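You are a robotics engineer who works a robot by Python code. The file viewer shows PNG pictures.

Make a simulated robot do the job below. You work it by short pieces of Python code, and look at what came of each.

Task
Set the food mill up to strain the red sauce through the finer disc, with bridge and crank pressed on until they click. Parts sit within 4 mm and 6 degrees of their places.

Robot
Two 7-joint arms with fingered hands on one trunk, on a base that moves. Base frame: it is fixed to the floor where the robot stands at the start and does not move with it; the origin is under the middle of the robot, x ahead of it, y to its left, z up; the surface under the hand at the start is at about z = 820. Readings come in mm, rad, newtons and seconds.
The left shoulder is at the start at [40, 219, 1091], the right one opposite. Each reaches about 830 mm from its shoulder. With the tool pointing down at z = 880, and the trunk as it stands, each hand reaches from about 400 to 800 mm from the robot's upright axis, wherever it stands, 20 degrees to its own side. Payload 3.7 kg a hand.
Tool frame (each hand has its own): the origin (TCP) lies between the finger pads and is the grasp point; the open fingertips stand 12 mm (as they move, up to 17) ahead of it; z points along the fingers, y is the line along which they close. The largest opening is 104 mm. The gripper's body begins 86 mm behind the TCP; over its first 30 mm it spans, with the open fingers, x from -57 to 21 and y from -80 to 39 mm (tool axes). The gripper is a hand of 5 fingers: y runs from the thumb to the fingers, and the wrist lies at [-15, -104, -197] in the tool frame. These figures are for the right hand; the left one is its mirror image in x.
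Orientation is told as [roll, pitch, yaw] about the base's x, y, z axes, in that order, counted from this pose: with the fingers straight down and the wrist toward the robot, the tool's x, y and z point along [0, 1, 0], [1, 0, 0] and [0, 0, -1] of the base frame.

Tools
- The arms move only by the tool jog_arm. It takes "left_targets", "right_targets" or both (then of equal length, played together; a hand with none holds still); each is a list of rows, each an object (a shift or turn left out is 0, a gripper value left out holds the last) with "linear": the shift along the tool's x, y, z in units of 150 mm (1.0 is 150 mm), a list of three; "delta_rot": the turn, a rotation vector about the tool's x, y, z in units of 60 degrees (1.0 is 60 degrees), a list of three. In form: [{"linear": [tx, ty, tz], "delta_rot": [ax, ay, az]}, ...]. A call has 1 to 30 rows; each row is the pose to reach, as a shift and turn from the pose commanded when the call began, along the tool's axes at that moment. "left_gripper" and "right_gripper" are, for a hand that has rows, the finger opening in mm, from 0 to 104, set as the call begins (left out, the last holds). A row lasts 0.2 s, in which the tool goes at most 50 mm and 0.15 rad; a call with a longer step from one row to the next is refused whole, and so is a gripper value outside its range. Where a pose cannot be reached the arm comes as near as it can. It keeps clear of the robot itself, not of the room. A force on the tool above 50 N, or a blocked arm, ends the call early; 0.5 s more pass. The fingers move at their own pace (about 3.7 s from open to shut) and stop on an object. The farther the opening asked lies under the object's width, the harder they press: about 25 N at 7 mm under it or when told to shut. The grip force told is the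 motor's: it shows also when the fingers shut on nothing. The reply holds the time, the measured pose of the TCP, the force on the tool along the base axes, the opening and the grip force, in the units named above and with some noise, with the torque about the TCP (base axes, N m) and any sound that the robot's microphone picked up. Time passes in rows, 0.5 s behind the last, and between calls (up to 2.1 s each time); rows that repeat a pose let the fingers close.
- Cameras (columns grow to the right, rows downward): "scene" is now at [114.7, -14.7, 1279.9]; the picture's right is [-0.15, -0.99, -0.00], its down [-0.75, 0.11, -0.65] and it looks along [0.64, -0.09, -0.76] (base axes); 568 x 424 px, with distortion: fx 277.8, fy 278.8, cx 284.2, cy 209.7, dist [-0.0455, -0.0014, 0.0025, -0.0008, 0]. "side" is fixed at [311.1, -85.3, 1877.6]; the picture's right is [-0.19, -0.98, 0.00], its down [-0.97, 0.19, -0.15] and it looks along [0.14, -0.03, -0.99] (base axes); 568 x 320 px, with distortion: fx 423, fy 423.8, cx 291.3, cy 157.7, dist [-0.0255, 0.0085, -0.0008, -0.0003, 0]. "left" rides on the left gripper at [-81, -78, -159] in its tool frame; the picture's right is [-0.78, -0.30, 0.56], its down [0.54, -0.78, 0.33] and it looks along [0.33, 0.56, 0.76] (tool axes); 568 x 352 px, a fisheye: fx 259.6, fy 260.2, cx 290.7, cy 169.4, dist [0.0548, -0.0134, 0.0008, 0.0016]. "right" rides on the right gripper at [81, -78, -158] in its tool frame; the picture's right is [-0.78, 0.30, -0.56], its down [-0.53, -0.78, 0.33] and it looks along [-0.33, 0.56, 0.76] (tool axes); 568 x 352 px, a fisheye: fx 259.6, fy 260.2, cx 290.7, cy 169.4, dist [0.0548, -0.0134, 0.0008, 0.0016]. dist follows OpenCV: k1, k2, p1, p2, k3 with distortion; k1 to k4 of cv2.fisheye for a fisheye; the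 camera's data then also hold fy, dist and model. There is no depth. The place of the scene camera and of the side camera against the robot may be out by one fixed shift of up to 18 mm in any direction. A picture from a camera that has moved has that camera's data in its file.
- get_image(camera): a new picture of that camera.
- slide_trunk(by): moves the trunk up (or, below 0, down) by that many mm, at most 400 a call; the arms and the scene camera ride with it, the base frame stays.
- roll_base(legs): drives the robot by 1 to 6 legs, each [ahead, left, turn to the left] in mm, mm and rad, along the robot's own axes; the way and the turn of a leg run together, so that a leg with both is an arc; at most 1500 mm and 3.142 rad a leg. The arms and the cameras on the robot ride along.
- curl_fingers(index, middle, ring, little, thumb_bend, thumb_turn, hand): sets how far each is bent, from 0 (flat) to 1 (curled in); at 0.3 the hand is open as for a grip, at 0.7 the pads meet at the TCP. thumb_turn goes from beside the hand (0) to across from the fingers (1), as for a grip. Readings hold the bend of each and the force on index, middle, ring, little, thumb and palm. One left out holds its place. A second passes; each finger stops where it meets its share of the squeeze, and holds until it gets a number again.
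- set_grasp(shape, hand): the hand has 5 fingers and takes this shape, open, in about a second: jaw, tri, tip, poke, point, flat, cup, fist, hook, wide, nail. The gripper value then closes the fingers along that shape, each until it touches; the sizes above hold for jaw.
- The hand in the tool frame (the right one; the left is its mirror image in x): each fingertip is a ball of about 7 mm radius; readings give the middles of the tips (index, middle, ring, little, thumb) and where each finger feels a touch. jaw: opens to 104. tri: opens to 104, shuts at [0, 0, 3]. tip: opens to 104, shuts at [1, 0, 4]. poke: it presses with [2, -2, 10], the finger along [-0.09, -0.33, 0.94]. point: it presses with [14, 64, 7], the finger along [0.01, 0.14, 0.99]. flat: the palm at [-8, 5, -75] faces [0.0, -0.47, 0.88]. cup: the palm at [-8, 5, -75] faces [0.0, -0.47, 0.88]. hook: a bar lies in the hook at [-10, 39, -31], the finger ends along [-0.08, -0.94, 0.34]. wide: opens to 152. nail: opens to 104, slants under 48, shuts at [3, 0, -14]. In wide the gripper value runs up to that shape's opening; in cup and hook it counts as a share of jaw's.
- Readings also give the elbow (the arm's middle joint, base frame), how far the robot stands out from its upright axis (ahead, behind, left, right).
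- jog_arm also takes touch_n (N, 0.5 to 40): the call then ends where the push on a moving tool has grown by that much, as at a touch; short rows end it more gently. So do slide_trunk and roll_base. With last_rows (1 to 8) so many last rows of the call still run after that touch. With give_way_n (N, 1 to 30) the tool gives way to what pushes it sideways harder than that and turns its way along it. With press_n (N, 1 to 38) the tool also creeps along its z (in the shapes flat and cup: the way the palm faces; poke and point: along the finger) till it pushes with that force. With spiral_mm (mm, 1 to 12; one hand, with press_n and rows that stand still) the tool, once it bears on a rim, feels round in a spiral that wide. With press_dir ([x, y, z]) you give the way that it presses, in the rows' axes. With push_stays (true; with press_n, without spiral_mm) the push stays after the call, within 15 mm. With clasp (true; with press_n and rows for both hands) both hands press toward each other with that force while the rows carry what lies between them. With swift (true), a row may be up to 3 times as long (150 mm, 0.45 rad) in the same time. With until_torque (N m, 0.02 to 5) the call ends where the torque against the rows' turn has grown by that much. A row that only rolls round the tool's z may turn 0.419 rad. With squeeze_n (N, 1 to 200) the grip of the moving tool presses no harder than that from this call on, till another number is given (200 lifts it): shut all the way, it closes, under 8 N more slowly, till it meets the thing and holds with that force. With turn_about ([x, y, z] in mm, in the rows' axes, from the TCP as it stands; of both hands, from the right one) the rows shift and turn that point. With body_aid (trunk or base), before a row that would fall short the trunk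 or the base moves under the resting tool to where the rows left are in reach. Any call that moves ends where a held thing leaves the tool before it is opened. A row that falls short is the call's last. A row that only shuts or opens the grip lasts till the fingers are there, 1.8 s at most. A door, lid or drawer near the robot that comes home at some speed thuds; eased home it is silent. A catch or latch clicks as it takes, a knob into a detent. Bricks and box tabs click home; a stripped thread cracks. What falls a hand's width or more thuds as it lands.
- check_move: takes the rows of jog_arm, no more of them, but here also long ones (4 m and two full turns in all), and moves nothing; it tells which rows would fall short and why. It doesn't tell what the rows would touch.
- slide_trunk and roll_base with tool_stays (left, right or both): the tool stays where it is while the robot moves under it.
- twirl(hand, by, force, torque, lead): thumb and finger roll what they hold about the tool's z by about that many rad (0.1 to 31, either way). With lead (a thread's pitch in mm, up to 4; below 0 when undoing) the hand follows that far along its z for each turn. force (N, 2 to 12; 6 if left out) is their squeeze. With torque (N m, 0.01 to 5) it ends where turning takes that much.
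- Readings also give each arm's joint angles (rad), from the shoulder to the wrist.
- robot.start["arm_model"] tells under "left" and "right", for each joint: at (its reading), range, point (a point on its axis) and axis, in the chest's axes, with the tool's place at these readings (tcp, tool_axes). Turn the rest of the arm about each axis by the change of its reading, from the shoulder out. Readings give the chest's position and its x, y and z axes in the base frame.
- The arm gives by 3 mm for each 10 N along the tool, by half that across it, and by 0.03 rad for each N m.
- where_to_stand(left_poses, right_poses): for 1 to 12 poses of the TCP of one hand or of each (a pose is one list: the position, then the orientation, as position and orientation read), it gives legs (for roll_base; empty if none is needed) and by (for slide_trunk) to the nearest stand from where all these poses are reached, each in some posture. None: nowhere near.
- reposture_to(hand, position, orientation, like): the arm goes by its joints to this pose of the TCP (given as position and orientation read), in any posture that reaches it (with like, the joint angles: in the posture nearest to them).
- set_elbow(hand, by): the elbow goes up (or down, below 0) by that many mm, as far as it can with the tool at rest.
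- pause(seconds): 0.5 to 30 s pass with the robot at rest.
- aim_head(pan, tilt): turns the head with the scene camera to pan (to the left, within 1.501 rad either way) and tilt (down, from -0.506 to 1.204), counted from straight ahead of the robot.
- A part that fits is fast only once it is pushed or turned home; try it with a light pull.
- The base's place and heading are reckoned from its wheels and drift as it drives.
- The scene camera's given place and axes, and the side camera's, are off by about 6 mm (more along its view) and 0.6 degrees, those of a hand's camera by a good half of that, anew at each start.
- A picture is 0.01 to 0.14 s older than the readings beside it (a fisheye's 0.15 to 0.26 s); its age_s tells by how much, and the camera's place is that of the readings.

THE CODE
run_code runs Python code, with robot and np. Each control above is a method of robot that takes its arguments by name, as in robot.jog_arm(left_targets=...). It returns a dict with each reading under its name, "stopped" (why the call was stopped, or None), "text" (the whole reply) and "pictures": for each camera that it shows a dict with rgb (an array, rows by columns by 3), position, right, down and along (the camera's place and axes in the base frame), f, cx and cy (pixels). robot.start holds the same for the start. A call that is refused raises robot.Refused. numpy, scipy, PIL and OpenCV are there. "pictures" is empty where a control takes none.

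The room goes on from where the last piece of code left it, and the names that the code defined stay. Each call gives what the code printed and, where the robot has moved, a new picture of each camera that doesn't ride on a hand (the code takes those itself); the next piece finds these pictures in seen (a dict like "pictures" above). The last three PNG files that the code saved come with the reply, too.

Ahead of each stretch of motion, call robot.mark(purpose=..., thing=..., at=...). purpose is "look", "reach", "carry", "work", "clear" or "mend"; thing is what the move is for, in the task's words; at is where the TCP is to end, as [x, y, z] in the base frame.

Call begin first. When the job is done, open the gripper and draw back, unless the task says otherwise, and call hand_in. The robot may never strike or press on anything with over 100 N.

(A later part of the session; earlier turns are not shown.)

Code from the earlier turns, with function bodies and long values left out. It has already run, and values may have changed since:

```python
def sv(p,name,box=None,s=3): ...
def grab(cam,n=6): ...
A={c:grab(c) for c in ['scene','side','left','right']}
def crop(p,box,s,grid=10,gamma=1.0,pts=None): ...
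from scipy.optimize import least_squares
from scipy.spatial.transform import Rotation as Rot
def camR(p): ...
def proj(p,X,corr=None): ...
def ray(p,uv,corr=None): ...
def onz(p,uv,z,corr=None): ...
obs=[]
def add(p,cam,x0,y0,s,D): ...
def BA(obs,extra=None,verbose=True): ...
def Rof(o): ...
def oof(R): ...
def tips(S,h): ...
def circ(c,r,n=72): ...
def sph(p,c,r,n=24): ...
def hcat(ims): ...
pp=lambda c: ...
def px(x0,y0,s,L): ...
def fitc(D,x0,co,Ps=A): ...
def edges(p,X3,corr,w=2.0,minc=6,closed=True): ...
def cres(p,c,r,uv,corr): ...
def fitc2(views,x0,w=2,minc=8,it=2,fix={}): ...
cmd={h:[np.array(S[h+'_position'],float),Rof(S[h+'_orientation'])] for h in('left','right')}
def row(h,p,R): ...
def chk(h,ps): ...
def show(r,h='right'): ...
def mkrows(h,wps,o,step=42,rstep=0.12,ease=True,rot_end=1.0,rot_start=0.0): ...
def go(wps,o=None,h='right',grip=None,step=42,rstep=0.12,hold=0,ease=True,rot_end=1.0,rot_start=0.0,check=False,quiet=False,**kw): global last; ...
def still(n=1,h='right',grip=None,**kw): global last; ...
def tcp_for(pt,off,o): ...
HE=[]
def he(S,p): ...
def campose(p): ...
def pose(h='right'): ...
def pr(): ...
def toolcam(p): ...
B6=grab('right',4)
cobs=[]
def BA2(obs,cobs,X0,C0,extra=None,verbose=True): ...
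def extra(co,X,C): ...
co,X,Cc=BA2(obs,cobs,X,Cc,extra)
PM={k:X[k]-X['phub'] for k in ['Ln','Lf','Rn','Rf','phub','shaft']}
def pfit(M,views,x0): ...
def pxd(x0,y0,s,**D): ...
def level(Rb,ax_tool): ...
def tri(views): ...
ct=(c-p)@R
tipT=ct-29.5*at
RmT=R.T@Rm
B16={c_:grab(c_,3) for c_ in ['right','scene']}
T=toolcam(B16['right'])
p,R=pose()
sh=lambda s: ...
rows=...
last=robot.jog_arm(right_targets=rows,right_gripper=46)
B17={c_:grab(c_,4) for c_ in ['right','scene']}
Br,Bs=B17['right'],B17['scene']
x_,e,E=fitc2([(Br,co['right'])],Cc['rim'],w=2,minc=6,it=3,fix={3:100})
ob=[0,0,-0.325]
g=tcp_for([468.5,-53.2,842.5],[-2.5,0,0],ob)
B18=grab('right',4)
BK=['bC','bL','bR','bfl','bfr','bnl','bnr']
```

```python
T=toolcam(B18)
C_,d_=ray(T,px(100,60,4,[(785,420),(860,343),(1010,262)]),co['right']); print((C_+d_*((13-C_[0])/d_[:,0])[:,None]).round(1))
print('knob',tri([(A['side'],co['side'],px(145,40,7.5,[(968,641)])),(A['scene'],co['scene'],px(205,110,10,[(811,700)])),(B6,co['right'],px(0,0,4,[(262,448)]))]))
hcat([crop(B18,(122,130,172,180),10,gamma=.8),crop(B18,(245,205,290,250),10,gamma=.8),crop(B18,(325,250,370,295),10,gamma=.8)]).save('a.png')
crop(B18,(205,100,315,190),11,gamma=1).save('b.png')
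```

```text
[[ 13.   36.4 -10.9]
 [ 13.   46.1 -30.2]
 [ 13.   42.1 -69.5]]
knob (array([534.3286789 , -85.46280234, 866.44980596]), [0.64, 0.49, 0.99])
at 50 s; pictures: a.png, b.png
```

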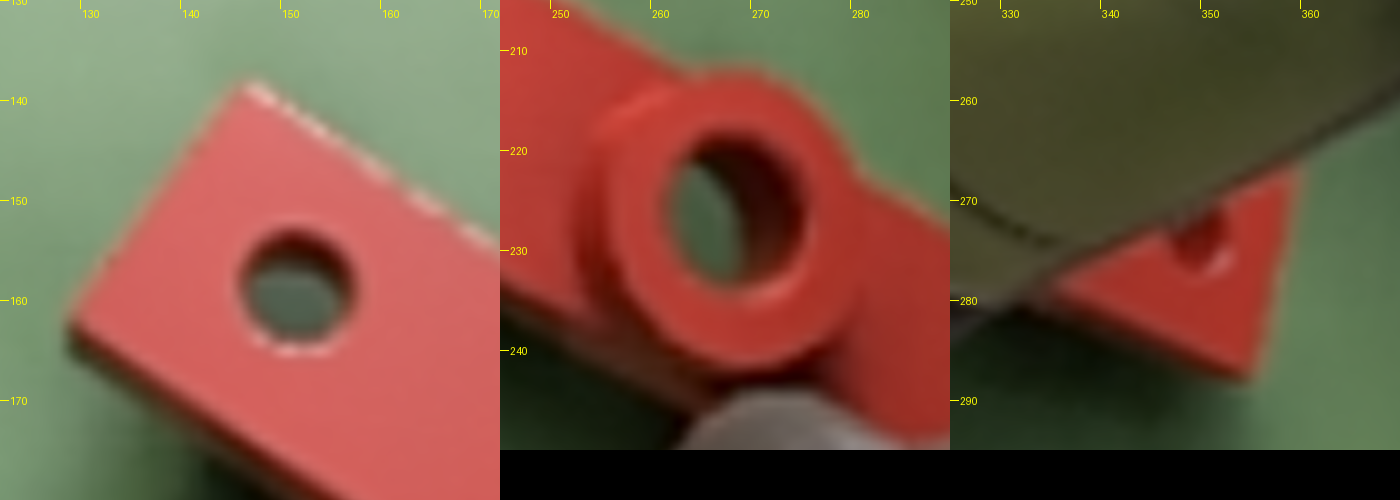

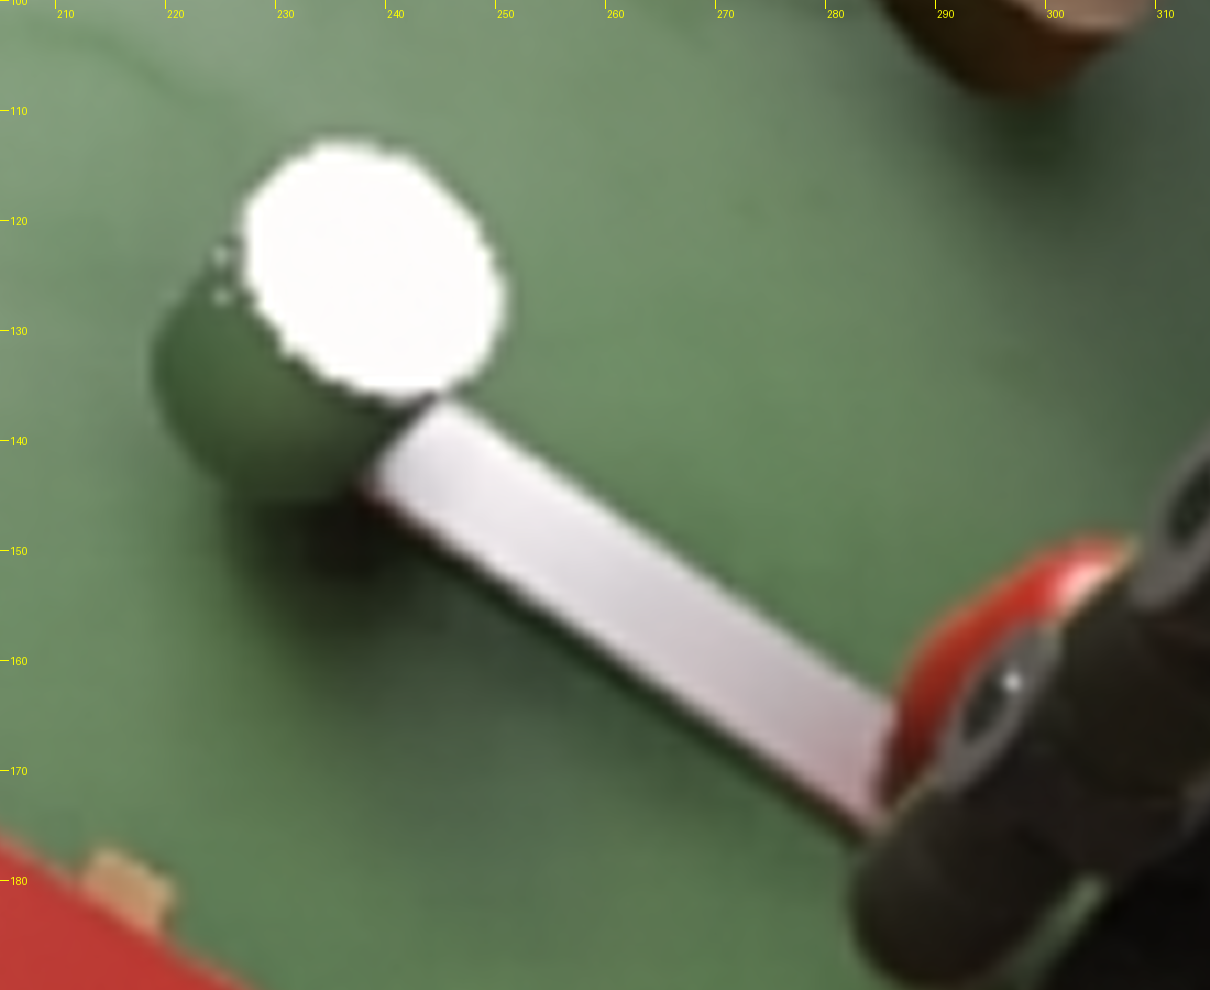

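```python
add(B18,'right',122,130,10,dict(bL=(298,289),bfl=(243,76),bnl=(66,320)))
add(B18,'right',245-50,205,10,dict(bC=(737,214)))
add(B18,'right',325-95,250,10,dict(bnr=(1253,380)))
add(B18,'right',205,100,11,dict(chub=(373,271)))
co,X,Cc=BA2(obs,cobs,X,Cc,extra,verbose=False)
for k in BK+['chub','pLb','pRb','pLt']: print(k,X[k].round(1))
print(co['right'],Cc)
for nm,z,L in [('end hole',X['bL'][2],px(122,130,10,[(239,285),(357,290),(297,229),(299,350)])),('mid hole',X['bC'][2],px(195,205,10,[(665,208),(809,222),(730,128),(745,298)])),('boss',X['bC'][2],px(195,205,10,[(607,205),(865,230),(725,66),(750,364)])),('crank hub',X['chub'][2],px(205,100,11,[(243,235),(505,300),(345,143),(400,398)]))]:
    Q=onz(B18,L,z,co['right']); print(nm,Q.mean(0).round(1),(2*np.linalg.norm(Q-Q.mean(0),axis=1)).round(1))
bc=onz(B18,px(195,205,10,[(737,214)]),X['bC'][2],co['right'])[0]
g=tcp_for([bc[0],bc[1],X['bL'][2]+1.0],[-2.5,0,0],ob); print(g)
robot.mark(purpose='reach',thing='bridge',at=g.tolist())
go([g],ob,step=11,grip=36); pr()
B19=grab('right',4)
crop(B19,(100,60,460,352),4,grid=20,gamma=.8,pts=proj(B19,[X[k] for k in BK+['chub']],co['right'])).save('a.png')
```

```text
bC [467.5 -53.3 849.4]
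bL [503.   52.9 841.6]
bR [ 431.3 -160.6  841.6]
bfl [519.4  62.2 841.7]
bfr [ 438.7 -178.   840. ]
bnl [495.   69.9 841. ]
bnr [ 414.3 -169.9  840.3]
chub [557.4 -14.7 847.8]
pLb [ 546.9 -234.2 1000. ]
pRb [ 474.3 -447.3 1000.3]
pLt [ 547.  -234.3 1014.4]
[ 0.0123363   0.58974849 -2.08099693 -0.002035   -0.00010027  0.00028487] {'cfine': array([579.1504504 , 157.13669241, 828.96770749,  63.93952688]), 'hole': array([ 510.41255435, -341.09780625,  924.89294057,   55.72411767]), 'rim': array([ 510.62941521, -340.96440298, 1000.06479337,  100.0221723 ])}
end hole [502.6  52.3 841.6] [ 9.5  9.6 10.1 10.4]
mid hole [467.  -53.3 849.4] [14.1 14.3 15.  14.6]
boss [466.8 -53.3 849.4] [25.2 25.7 26.3 25.5]
crank hub [557.2 -14.9 847.8] [24.2 25.1 24.7 24.7]
[467.76755484 -50.83688053 842.59794852]
t 51.7 stopped: None
   position [469.8, -48.7, 840.0]
   orientation [0.006, 0.002, -0.326]
   ft_force [0.3, 0.7, -0.7]
   torque [0.02, -0.02, -0.03]
   finger_gap 35.4
   finger_force 0.2
   finger forces [0.0, 0.1, 0.1, 0.0, 0.0, 0.0]
   fingertips [[5.9, 24.4, 4.0], [-11.3, 25.6, 3.9], [-27.0, 26.0, 0.7], [-42.7, 27.8, -12.6], [-0.1, -26.2, 2.8]]
   elbow [340.5, -322.2, 1081.3]
   joint angles [1.534, 0.393, -1.702, 1.948, 0.871, -1.655, 1.902]
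   right joints allow a turn about the tool's z of [1.396, -4.363]
   robot x, y, heading [-0.3, 2.6, -0.0]
   chest position [2.1, 0.0, 1090.0]
cam-based TCP [469.3 -49.  841.8] [ 0.0058  0.0011 -0.3238]
at 52 s; pictures: scene, side, a.png
```

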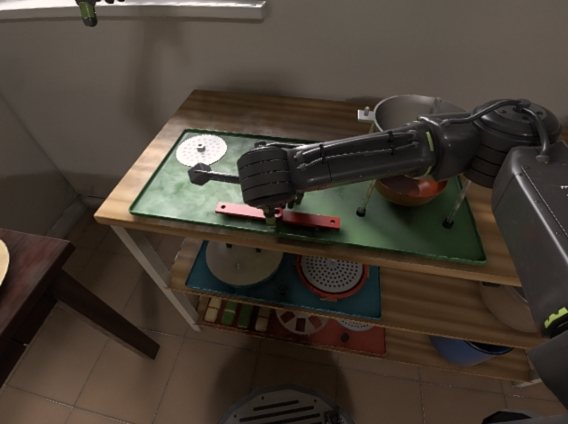

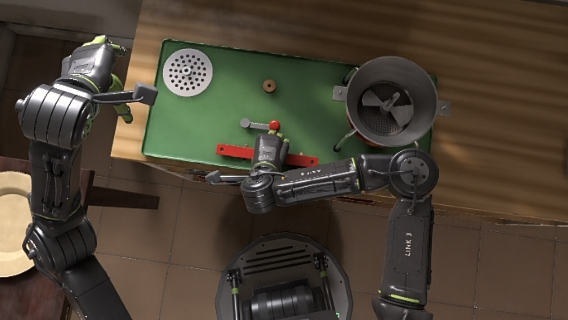

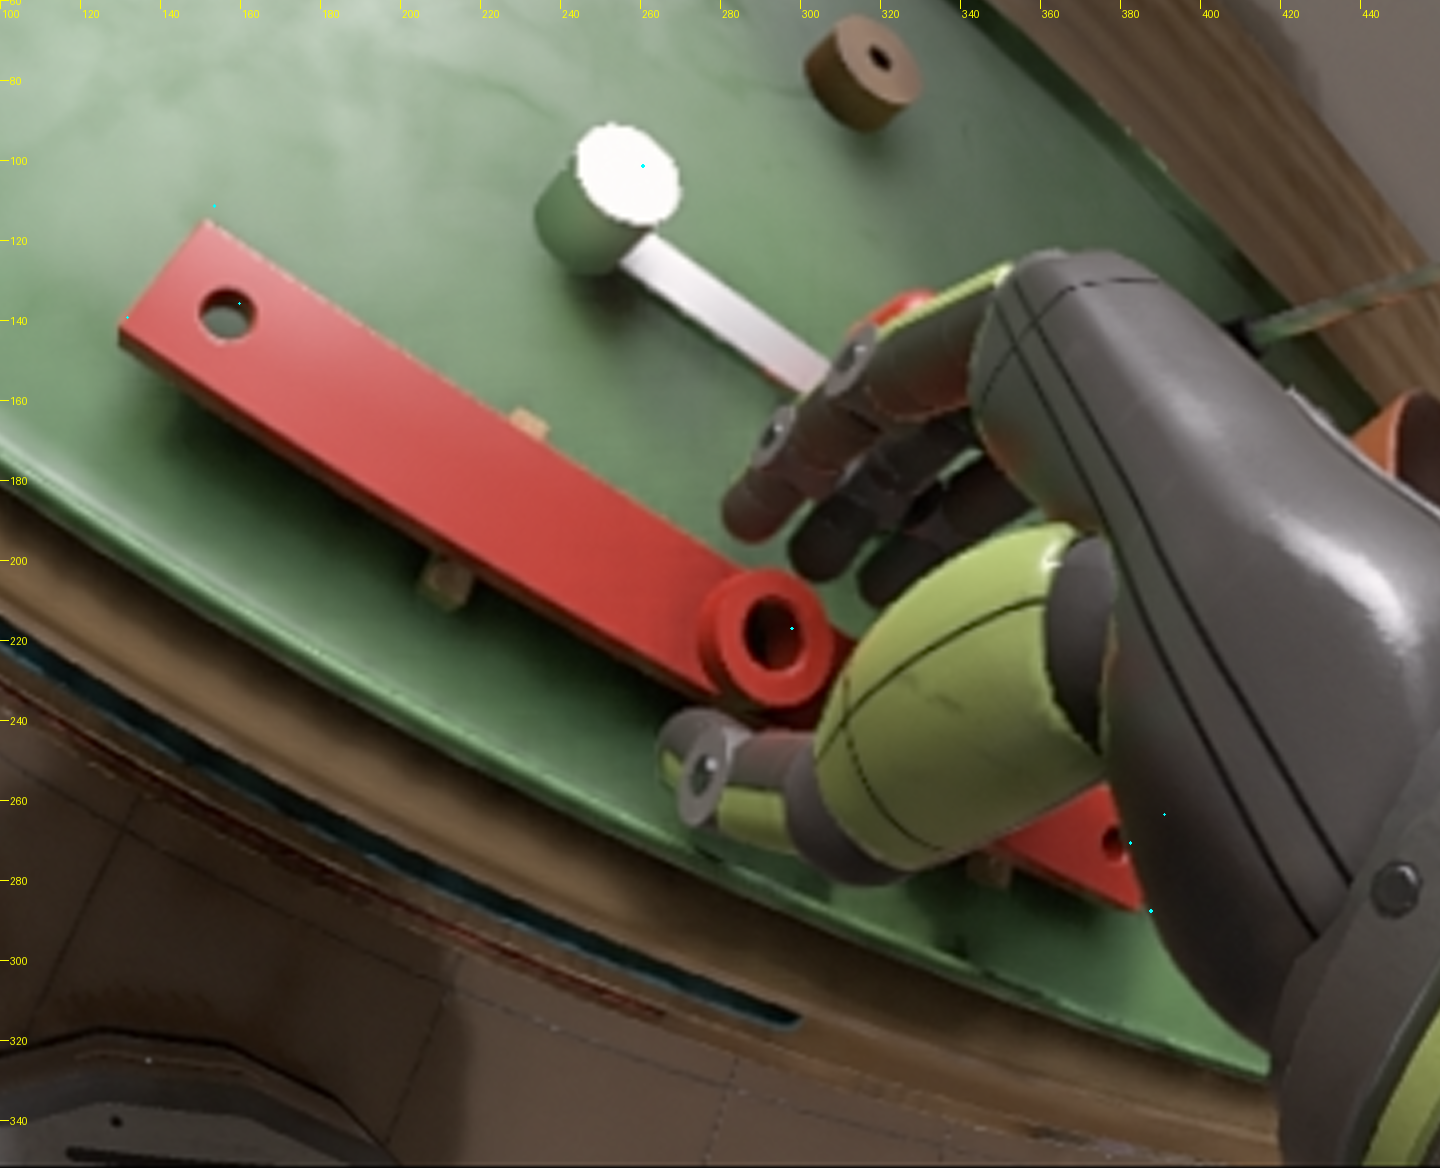

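```python
B20=grab('right',4); print(B19['position'],B20['position'],np.abs(B20['rgb']-B19['rgb']).mean())
def bview(B,name='a.png',pts=None,gamma=.8):
    hcat([crop(B,(120,105,180,165),9,gamma=gamma,pts=pts),crop(B,(265,190,320,250),9,gamma=gamma,pts=pts),crop(B,(345,240,400,300),9,gamma=gamma,pts=pts)]).save(name)
bview(B20)
```

```text
[ 420.6   51.8 1000.9] [ 420.6   51.8 1000.9] 4.7540396260136575
at 52 s; pictures: a.png
```

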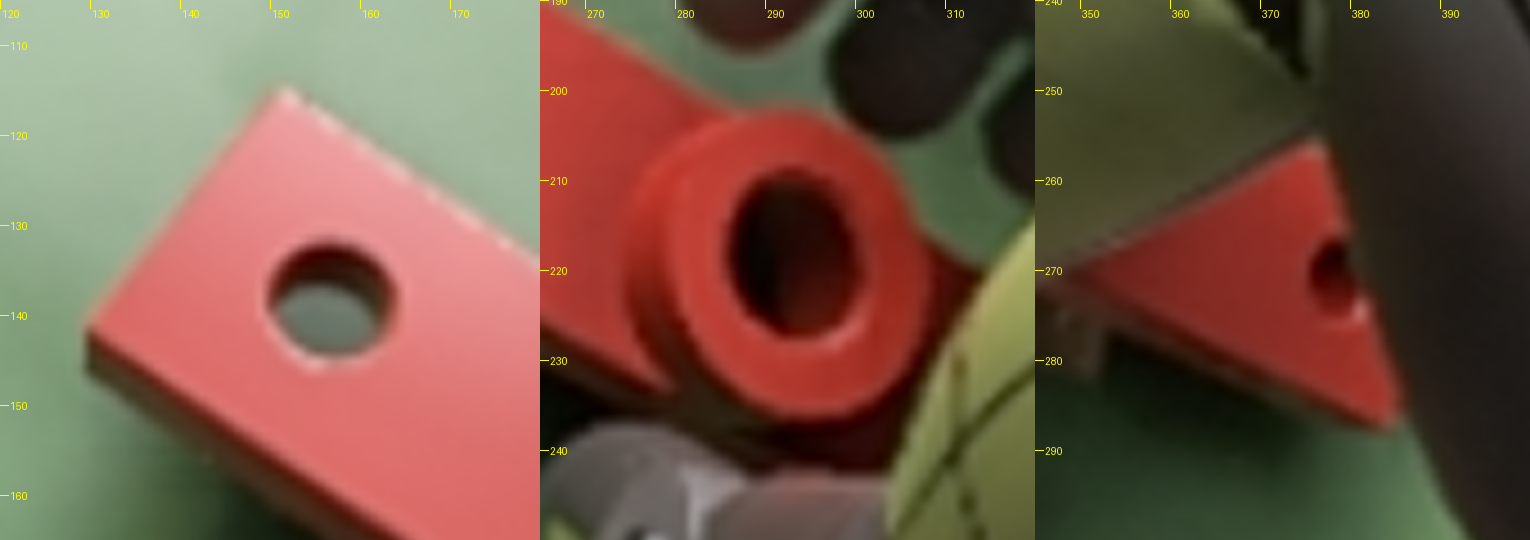

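```python
# bridge frame: x to the left end, y to the far side, z down (like the tool); origin at the bar's top, middle
BM=dict(bL=[112.6,0,0],bR=[-112.6,0,0],bC=[0,0,-8.0],bfl=[126.6,12.9,0],bnl=[126.6,-12.9,0],bnr=[-126.6,-12.9,0],bfr=[-126.6,12.9,0])
T=toolcam(B20)
D={**pxd(120,105,9,bL=(332,302),bfl=(281,84),bnl=(84,324)),**pxd(265-60,190,9,bC=(796,259)),**pxd(345-115,240,9,bR=(1337,277))}
c,Rm,res=pfit(BM,[(T,co['right'],D,1)],[0,0,0,0,0,0]); print(c.round(1),Rot.from_matrix(Rm).as_rotvec().round(3),res)
D18={**pxd(122,130,10,bL=(298,289),bfl=(243,76),bnl=(66,320)),**pxd(195,205,10,bC=(737,214)),**pxd(230,250,10,bnr=(1253,380))}
c,Rm,res=pfit(BM,[(toolcam(B18),co['right'],D18,1)],[0,0,40,0,0,0]); print(c.round(1),Rot.from_matrix(Rm).as_rotvec().round(3),res)
print(np.round([h[0] for h in HE],1).mean(0))
C_,d_=ray(T,px(120,105,9,[(84,324),(84,372)]),co['right']); print(C_+d_*((-13-C_[1])/d_[:,1])[:,None])
```

```text
[-3.9 -0.4  5. ] [-0.014 -0.011  0.001] [ 0.1 -0.1 -0.  -0.1 -0.1  0.3  0.1 -0.3 -0.1  0.2]
[-4.2  0.  43.9] [-0.015 -0.001 -0.   ] [-0.1  0.   0.2  0.  -0.1 -0.  -0.   0.   0.  -0. ]
[  80.97727273  -78.37272727 -159.59545455]
[[122.79595555 -13.           6.53962549]
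 [122.46086438 -13.          14.58755723]]
at 52 s; pictures: none, as the robot has not moved
```

```python
def bfit(B,c,Rm,w=3,verbose=True,keys=('bL','bC','bR')):
    # edge-based refinement of the bridge pose in the tool frame
    T=toolcam(B); x=np.r_[c,Rot.from_matrix(Rm).as_rotvec()]
    segs=[(circ([112.6,0,0],4.9,24),True),(circ([0,0,-8],7.2,24),True),
          (np.linspace([124,-12.9,0],[45,-12.9,0],20),False),(np.linspace([124,12.9,0],[25,12.9,0],20),False),(np.linspace([126.6,-11,0],[126.6,11,0],10),False),
          (np.linspace([-80,-12.9,0],[-120,-12.9,0],12),False),(circ([-112.6,0,0],4.9,16),True)]
    for ww in (w,1.8,1.2):
        Q=[];U=[];N=[]
        for Sg,cl in segs:
            W=x[:3]+Rot.from_rotvec(x[3:]).apply(Sg); uv,idx=edges(T,W,co['right'],ww,5,cl)
            q=proj(T,W,co['right']); t=np.roll(q,-1,0)-np.roll(q,1,0) if cl else np.gradient(q,axis=0); n=np.c_[t[:,1],-t[:,0]]; n/=np.linalg.norm(n,axis=1)[:,None]
            if len(idx): Q.append(Sg[idx]);U.append(uv);N.append(n[idx])
        Q,U,N=map(np.vstack,(Q,U,N))
        s=least_squares(lambda x:np.sum((proj(T,x[:3]+Rot.from_rotvec(x[3:]).apply(Q),co['right'])-U)*N,1),x,loss='cauchy',f_scale=0.4); x=s.x
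    if verbose: print('bridge in tool',x[:3].round(1),x[3:].round(3),np.median(abs(s.fun)).round(2),len(U))
    return x[:3],Rot.from_rotvec(x[3:]).as_matrix(),proj(T,x[:3]+Rot.from_rotvec(x[3:]).apply(np.vstack([s_[0] for s_ in segs])),co['right'])
last=robot.jog_arm(right_targets=[dict(linear=[-1/150,0,0])],right_gripper=30); show(last); pr()
B21=grab('right',4)
cb,Rb,pts=bfit(B21,np.array([-3,-0.4,3.5]),np.eye(3))
bview(B21,pts=pts)
```

```text
t 52.8 stopped: None
   position [468.5, -52.3, 840.6]
   orientation [0.008, 0.0, -0.327]
   ft_force [0.4, -1.1, 0.9]
   torque [0.01, -0.02, -0.03]
   finger_gap 28.0
   finger_force 2.7
   finger forces [2.2, 0.2, 1.1, 0.0, 3.1, 0.0]
   fingertips [[5.8, 19.4, 3.9], [-11.4, 20.3, 3.7], [-27.9, 20.1, 0.6], [-41.8, 19.1, -12.5], [0.1, -18.5, 1.1]]
   elbow [340.0, -326.0, 1076.4]
   joint angles [1.534, 0.398, -1.702, 1.953, 0.869, -1.655, 1.902]
   right_touch [[5.8, 13.9, 3.9], None, [-28.3, 13.9, 1.5], None, [0.0, -11.3, 0.7]]
   right joints allow a turn about the tool's z of [1.396, -4.363]
   robot x, y, heading [-0.3, 2.6, -0.0]
   chest position [2.1, 0.0, 1090.0]
cam-based TCP [468.7 -50.2 841. ] [ 0.0079  0.0009 -0.3247]
bridge in tool [-2.3  1.9  2.3] [ 0.003 -0.014  0.002] 0.15 116
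at 53 s; pictures: scene, side, a.png
```

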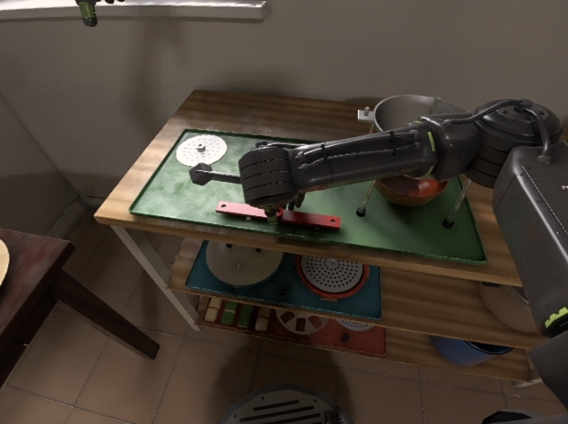

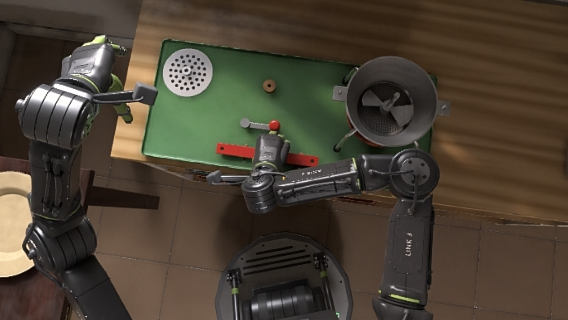

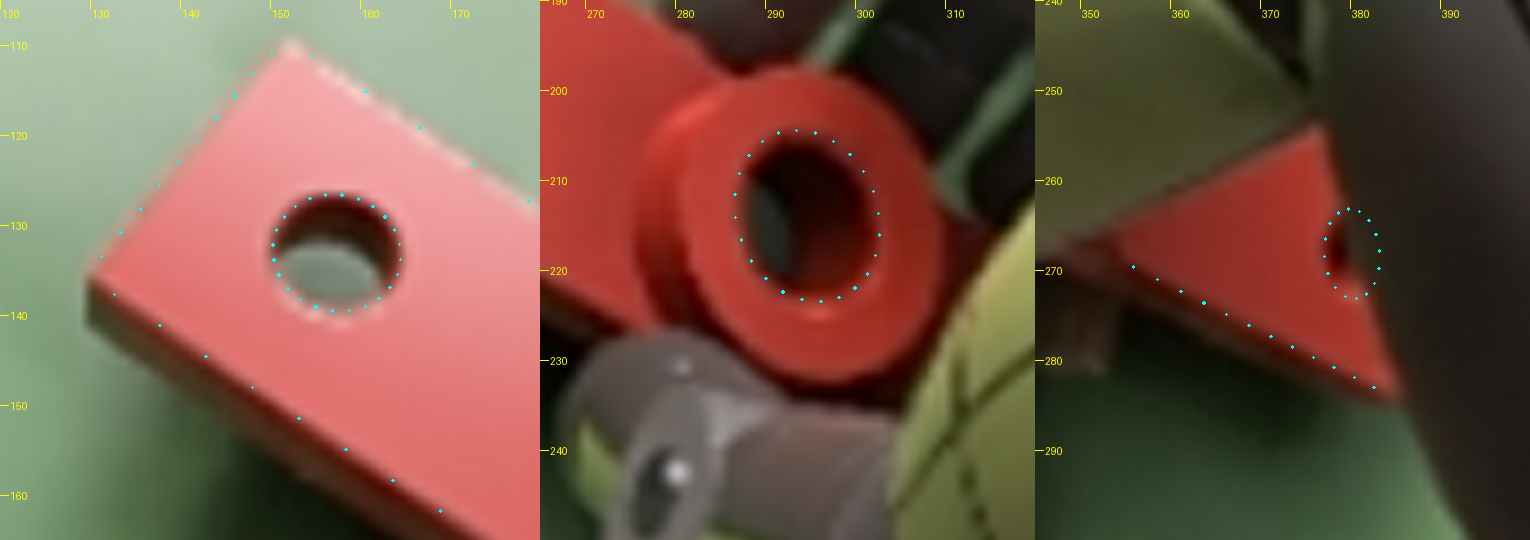

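```python
still(1,grip=23,squeeze_n=14)
robot.mark(purpose='carry',thing='bridge',at=[512,-339,1009])
p,R=pose(); cmd['right']=[p,R]
last=robot.jog_arm(right_targets=[row('right',p+[0,0,z],R) for z in (6,20,50,90,130,165,185,192,192)]); show(last); pr()
B22=grab('right',4)
cb,Rb,pts=bfit(B22,cb,Rb,w=5)
crop(B22,(100,80,420,320),4.5,grid=20,gamma=.8,pts=pts).save('a.png')
```

```text
t 53.5 stopped: None
   position [468.4, -52.2, 840.7]
   orientation [0.008, 0.0, -0.327]
   ft_force [0.5, 0.6, 1.2]
   torque [0.02, -0.01, 0.01]
   finger_gap 24.3
   finger_force 7.9
   finger forces [5.6, 1.6, 1.2, 0.0, 8.3, 0.1]
   fingertips [[5.8, 19.4, 3.9], [-11.7, 18.5, 2.8], [-27.8, 18.5, -0.3], [-43.1, 16.3, -11.5], [0.6, -17.5, 1.7]]
   elbow [340.0, -326.0, 1076.4]
   joint angles [1.536, 0.398, -1.702, 1.953, 0.871, -1.655, 1.902]
   right_mean force [0.24, 0.26, 0.82]
   right_touch [[6.8, 14.4, 4.0], [-11.2, 14.6, 3.7], [-28.2, 14.6, 1.2], None, [-0.2, -11.8, 1.7]]
   right joints allow a turn about the tool's z of [1.396, -4.363]
   robot x, y, heading [-0.3, 2.6, -0.0]
   chest position [2.0, 0.0, 1090.0]
t 55.8 stopped: None
   position [469.2, -50.5, 1033.5]
   orientation [0.005, 0.0, -0.326]
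   ft_force [-0.9, 0.5, -0.5]
   torque [0.02, -0.02, -0.01]
   finger_gap 22.1
   finger_force 3.9
   finger forces [1.9, 0.3, 0.1, 0.0, 2.1, 0.0]
   fingertips [[5.8, 19.4, 3.9], [-9.8, 20.0, 4.4], [-28.6, 18.4, 0.2], [-42.8, 15.7, -11.9], [-0.3, -18.9, 2.4]]
   elbow [320.2, -323.2, 1207.8]
   joint angles [1.962, 0.393, -1.55, 1.862, 1.325, -1.756, 1.731]
   right_touch [[6.3, 13.2, 4.1], [-11.0, 13.2, 3.9], None, None, [0.0, -13.2, 2.6]]
   right joints allow a turn about the tool's z of [1.92, -3.316]
   robot x, y, heading [-0.3, 2.6, -0.0]
   chest position [3.2, -0.9, 1090.7]
cam-based TCP [ 468.3  -51.7 1033.1] [ 0.0057  0.0006 -0.3263]
bridge in tool [-2.6  0.1  3.1] [-0.015  0.014 -0.014] 0.13 122
at 56 s; pictures: scene, side, a.png
```

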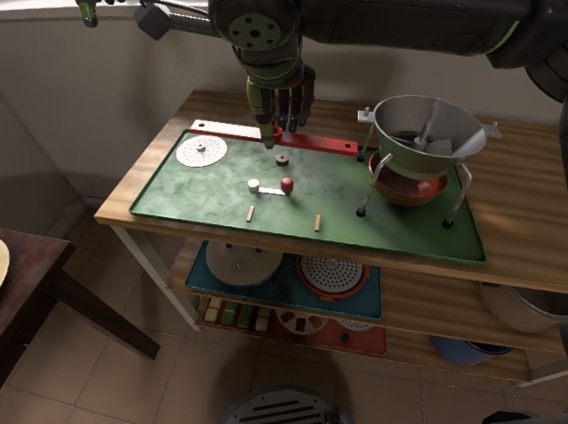

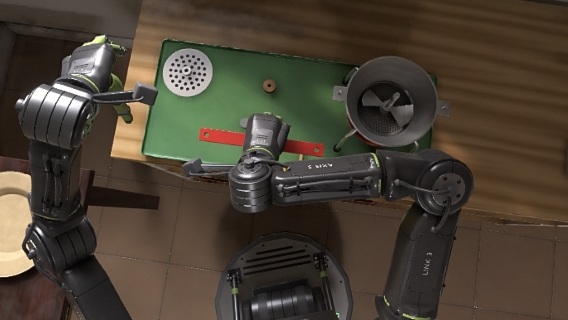

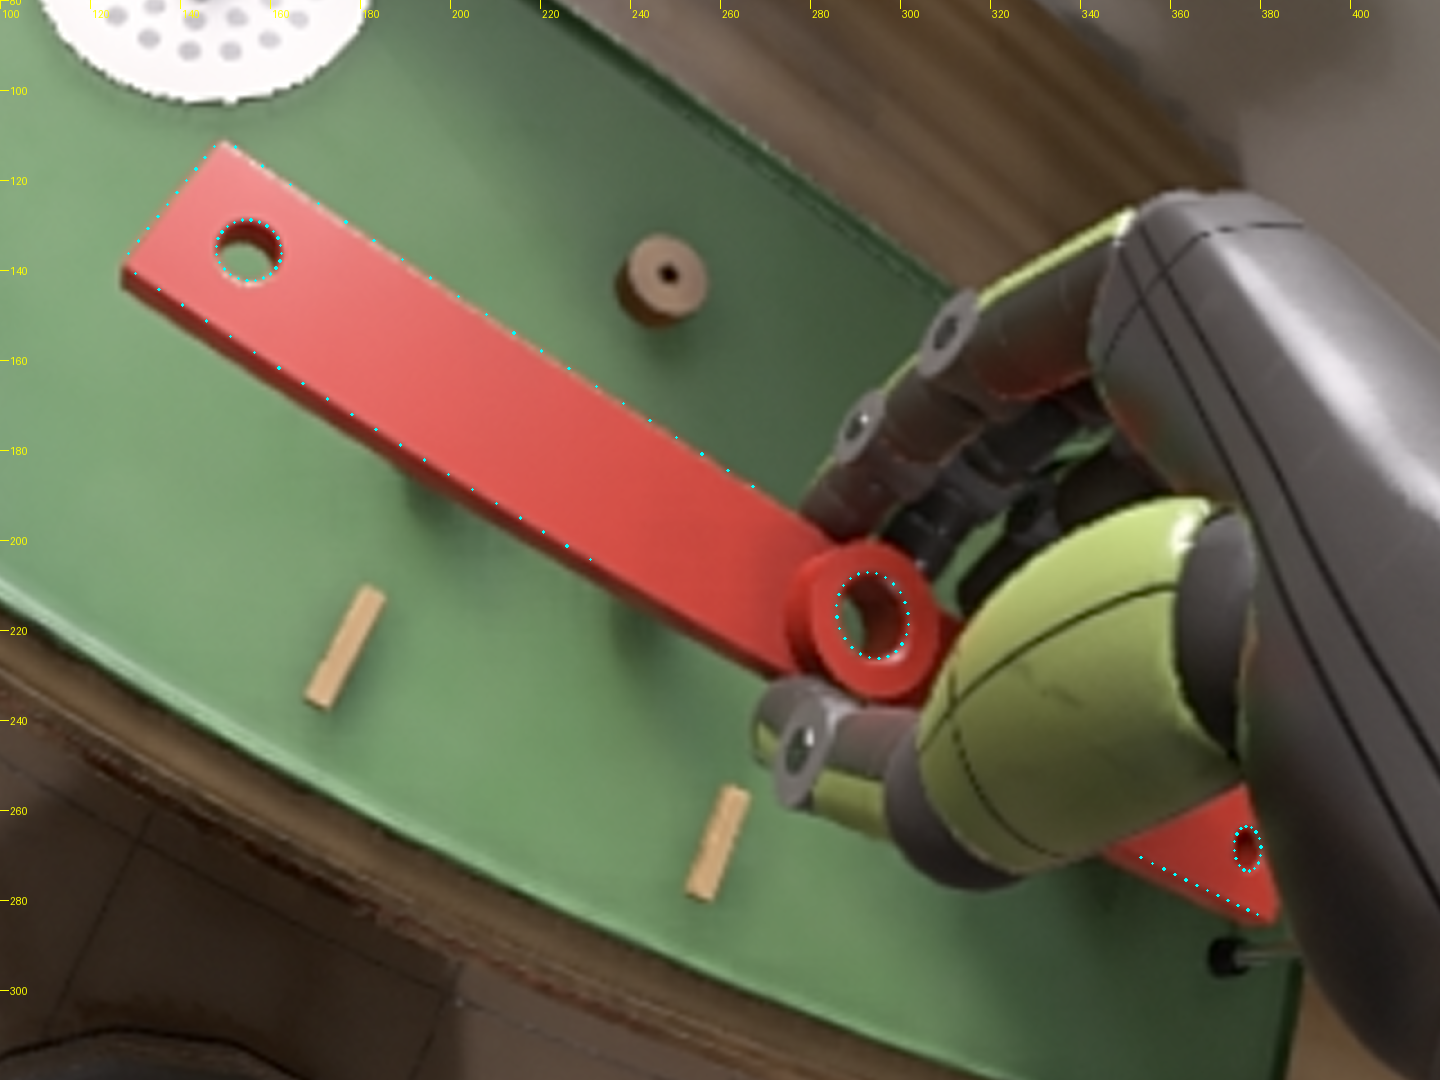

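```python
yawM=-np.arctan2(*(X['pLb']-X['pRb'])[:2]); print(yawM)
RM=Rof([0,0,yawM]); R1=RM@Rb.T
g=np.array([511.7,-341.4,1066])-R1@cb; print(g,oof(R1))
robot.mark(purpose='carry',thing='bridge',at=[g[0],g[1],1010])
go([[474,-85,1070],[488,-180,1088],[505,-300,1086],g],R1,step=34,check=True,grip=19,squeeze_n=12,hold=1); pr()
B23={c_:grab(c_,4) for c_ in ['right','scene','side']}
cb,Rb,pts=bfit(B23['right'],cb,Rb,w=6)
crop(B23['right'],(100,80,420,340),4.5,grid=20,gamma=.8,pts=pts).save('a.png')
crop(B23['scene'],(345,40,530,175),7,gamma=.7).save('b.png')
```

```text
-0.3284803492064688
[ 512.54030484 -338.94366404 1069.06407107] [-0.01419003  0.01463513 -0.34272109]
13 every row is in reach
right fingertips at the last pose, as now bent (base frame): [[533.0, -339.0, 1064.0], [528.0, -355.0, 1064.0], [520.0, -371.0, 1069.0], [513.0, -384.0, 1081.0], [495.0, -332.0, 1066.0]]
t 59.7 stopped: None
   position [513.4, -338.7, 1069.4]
   orientation [-0.017, 0.016, -0.345]
   ft_force [0.4, -0.3, -0.7]
   torque [-0.02, -0.01, 0.03]
   finger_gap 21.0
   finger_force 8.1
   finger forces [6.0, 1.4, 1.1, 0.1, 8.5, 0.0]
   fingertips [[6.0, 17.6, 4.4], [-11.2, 18.8, 4.7], [-28.1, 14.1, 0.5], [-43.2, 13.8, -11.5], [-0.4, -18.2, 2.0]]
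   elbow [200.9, -486.3, 1161.2]
   joint angles [1.995, 1.054, -1.541, 1.745, 1.299, -1.602, 0.974]
   right_touch [[5.7, 14.2, 3.9], [-11.1, 13.1, 4.3], [-30.9, 13.5, 8.7], None, [0.0, -12.0, 2.6]]
   right joints allow a turn about the tool's z of [1.745, -2.094]
   robot x, y, heading [-0.3, 2.6, -0.0]
   chest position [3.1, -0.5, 1091.1]
cam-based TCP [ 514.1 -339.6 1069.2] [-0.0185  0.0158 -0.344 ]
bridge in tool [-0.6  0.3  1.7] [-0.139  0.025 -0.023] 0.41 57
at 60 s; pictures: scene, side, a.png, b.png
```

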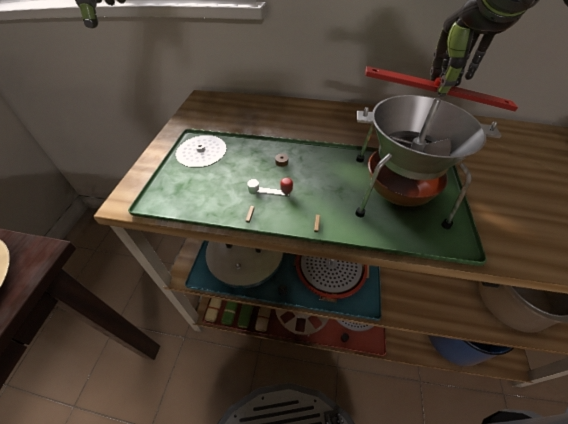

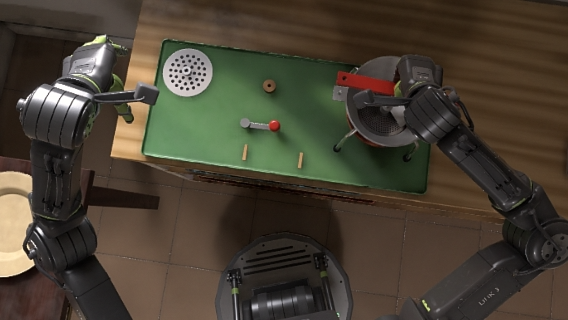

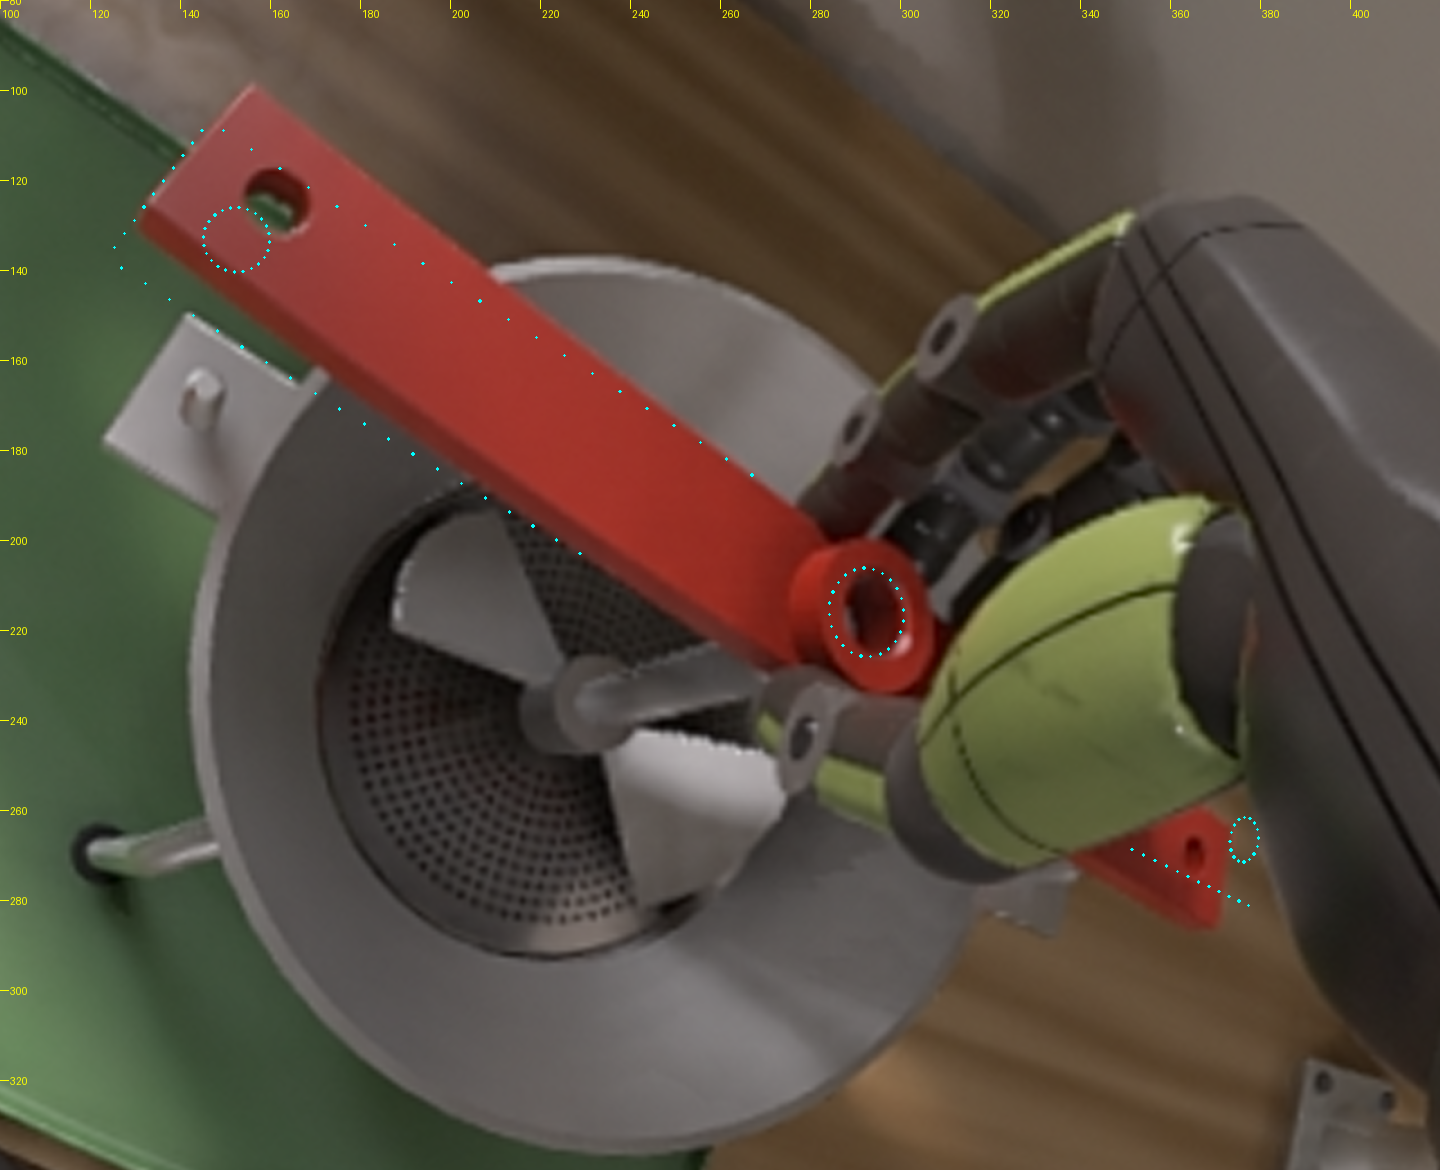

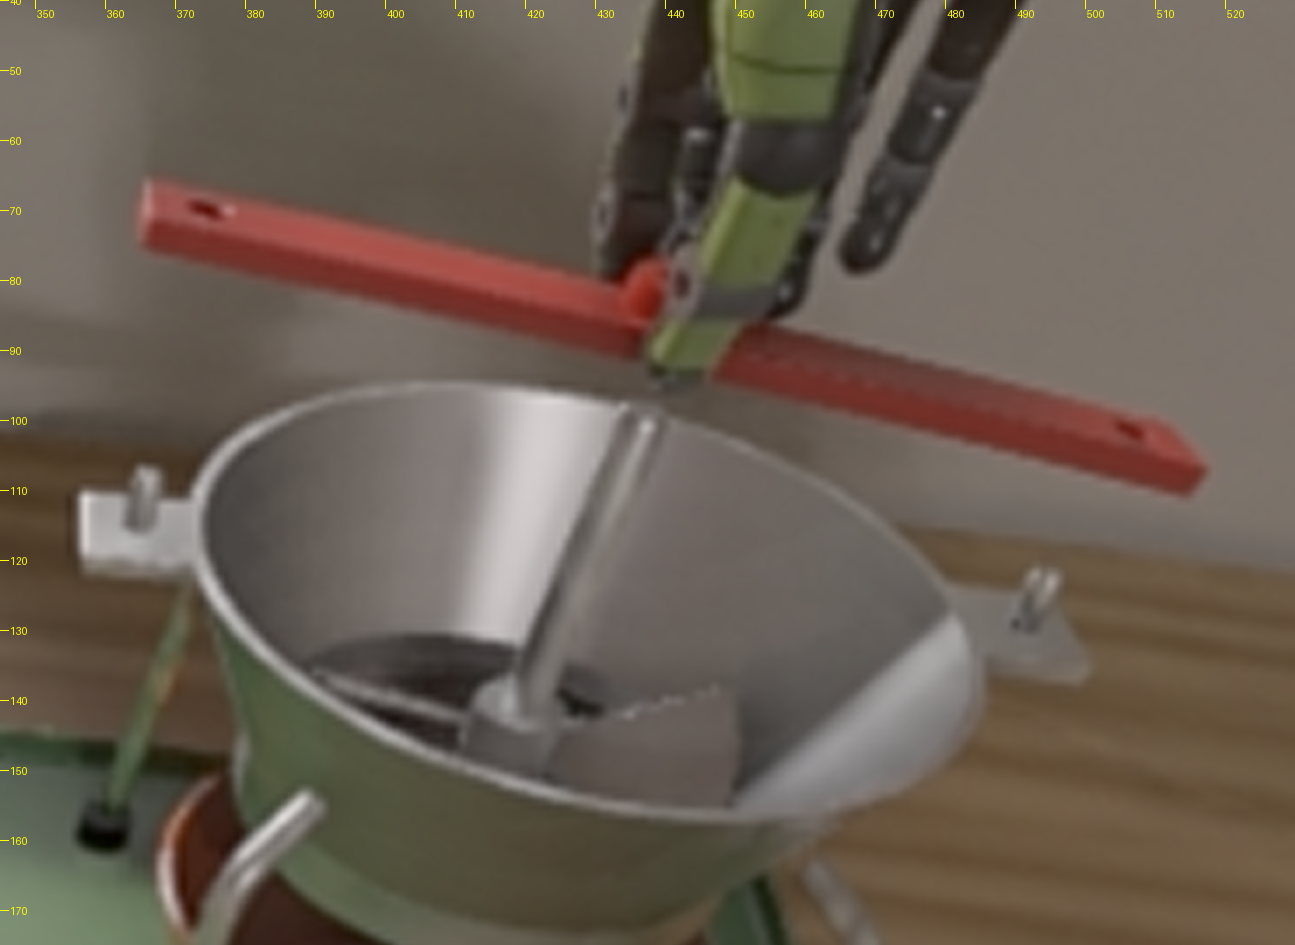

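```python
Br,Bs=B23['right'],B23['scene']; p,R=pose()
Dr=pxd(100,80,4.5,bL=(279,203),bfl=(252,84),bnl=(141,204),bC=(878,615),bR=(1195,855),bnr=(1220,912))
Ds=pxd(345,40,7,bL=(208,208),bfl=(146,178),bnl=(139,221),bR=(1130,429),bnr=(1209,469))
c,Rm,res=pfit(BM,[(toolcam(Br),co['right'],Dr,1)],[0,0,0,0,0,0]); print(c.round(1),Rot.from_matrix(Rm).as_rotvec().round(3),res)
cb,Rb,pts=bfit(Br,c,Rm,w=2)
xr,e,E=fitc2([(Br,co['right'])],Cc['rim'],w=3,minc=6,it=3,fix={3:100}); print('rim R',xr.round(1),e)
xs,e,E=fitc2([(Bs,co['scene'])],Cc['rim'],w=1.5,minc=6,it=3,fix={3:100,2:1000}); print('rim S',xs.round(1),e)
Bs2=dict(Bs); Bs2['position']=Bs['position']+(xr-xs)[:3]
c,Rm,res=pfit(BM,[(Br,co['right'],Dr,1),(Bs2,co['scene'],Ds,1)],np.r_[p+R@cb,Rot.from_matrix(R@Rb).as_rotvec()]); print(c.round(1),oof(Rm).round(3),'tool',((c-p)@R).round(1),Rot.from_matrix(R.T@Rm).as_rotvec().round(3),res)
print('pinL base',onz(Br,px(100,80,4.5,[(197,411)]),xr[2],co['right']),'top',onz(Br,px(100,80,4.5,[(206,382)]),xr[2]+14.3,co['right']))
print('phub',onz(Br,px(100,80,4.5,[(594,698)]),xr[2]-43,co['right']),'shaft top',onz(Bs2,px(345,40,7,[(642,412)]),xr[2]+44.5,co['scene']))
hcat([crop(Br,(118,92,185,195),8,gamma=.8,pts=pts),crop(Br,(265,190,320,250),9,gamma=.8,pts=pts),crop(Br,(325,245,380,300),9,gamma=.8,pts=pts)]).save('a.png')
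```

```text
[-3.   1.   3.7] [ 0.052  0.139 -0.01 ] [-0.4  0.  -0.3 -0.2  0.5  0.4  0.4 -0.6  0.  -0.6 -0.3  2.7]
bridge in tool [-2.3  1.1  4.7] [0.06  0.128 0.004] 0.19 118
rim R [ 510.3 -341.7  998.4  100. ] 0.19246361693860486
rim S [ 510.7 -340.7 1000.   100. ] 0.10046730848080115
[ 513.8 -342.4 1065.5] [ 0.117  0.047 -0.337] tool [-2.8  0.7  3.8] [ 0.031  0.135 -0.005] [-0.4 -0.1 -0.2 -0.3  0.5  0.5  0.  -0.5  0.1 -0.4 -0.5  3.  -0.1  0.5  0.3  0.1  1.6 -0.2  0.  -0.4 -0.4 -0.5]
pinL base [[ 545.90525586 -234.05391813  998.39040818]] top [[ 547.03901545 -234.37104142 1012.69040818]]
phub [[ 511.52897122 -341.30522653  955.39040818]] shaft top [[ 510.24591662 -341.77264892 1042.89040818]]
at 60 s; pictures: a.png
```

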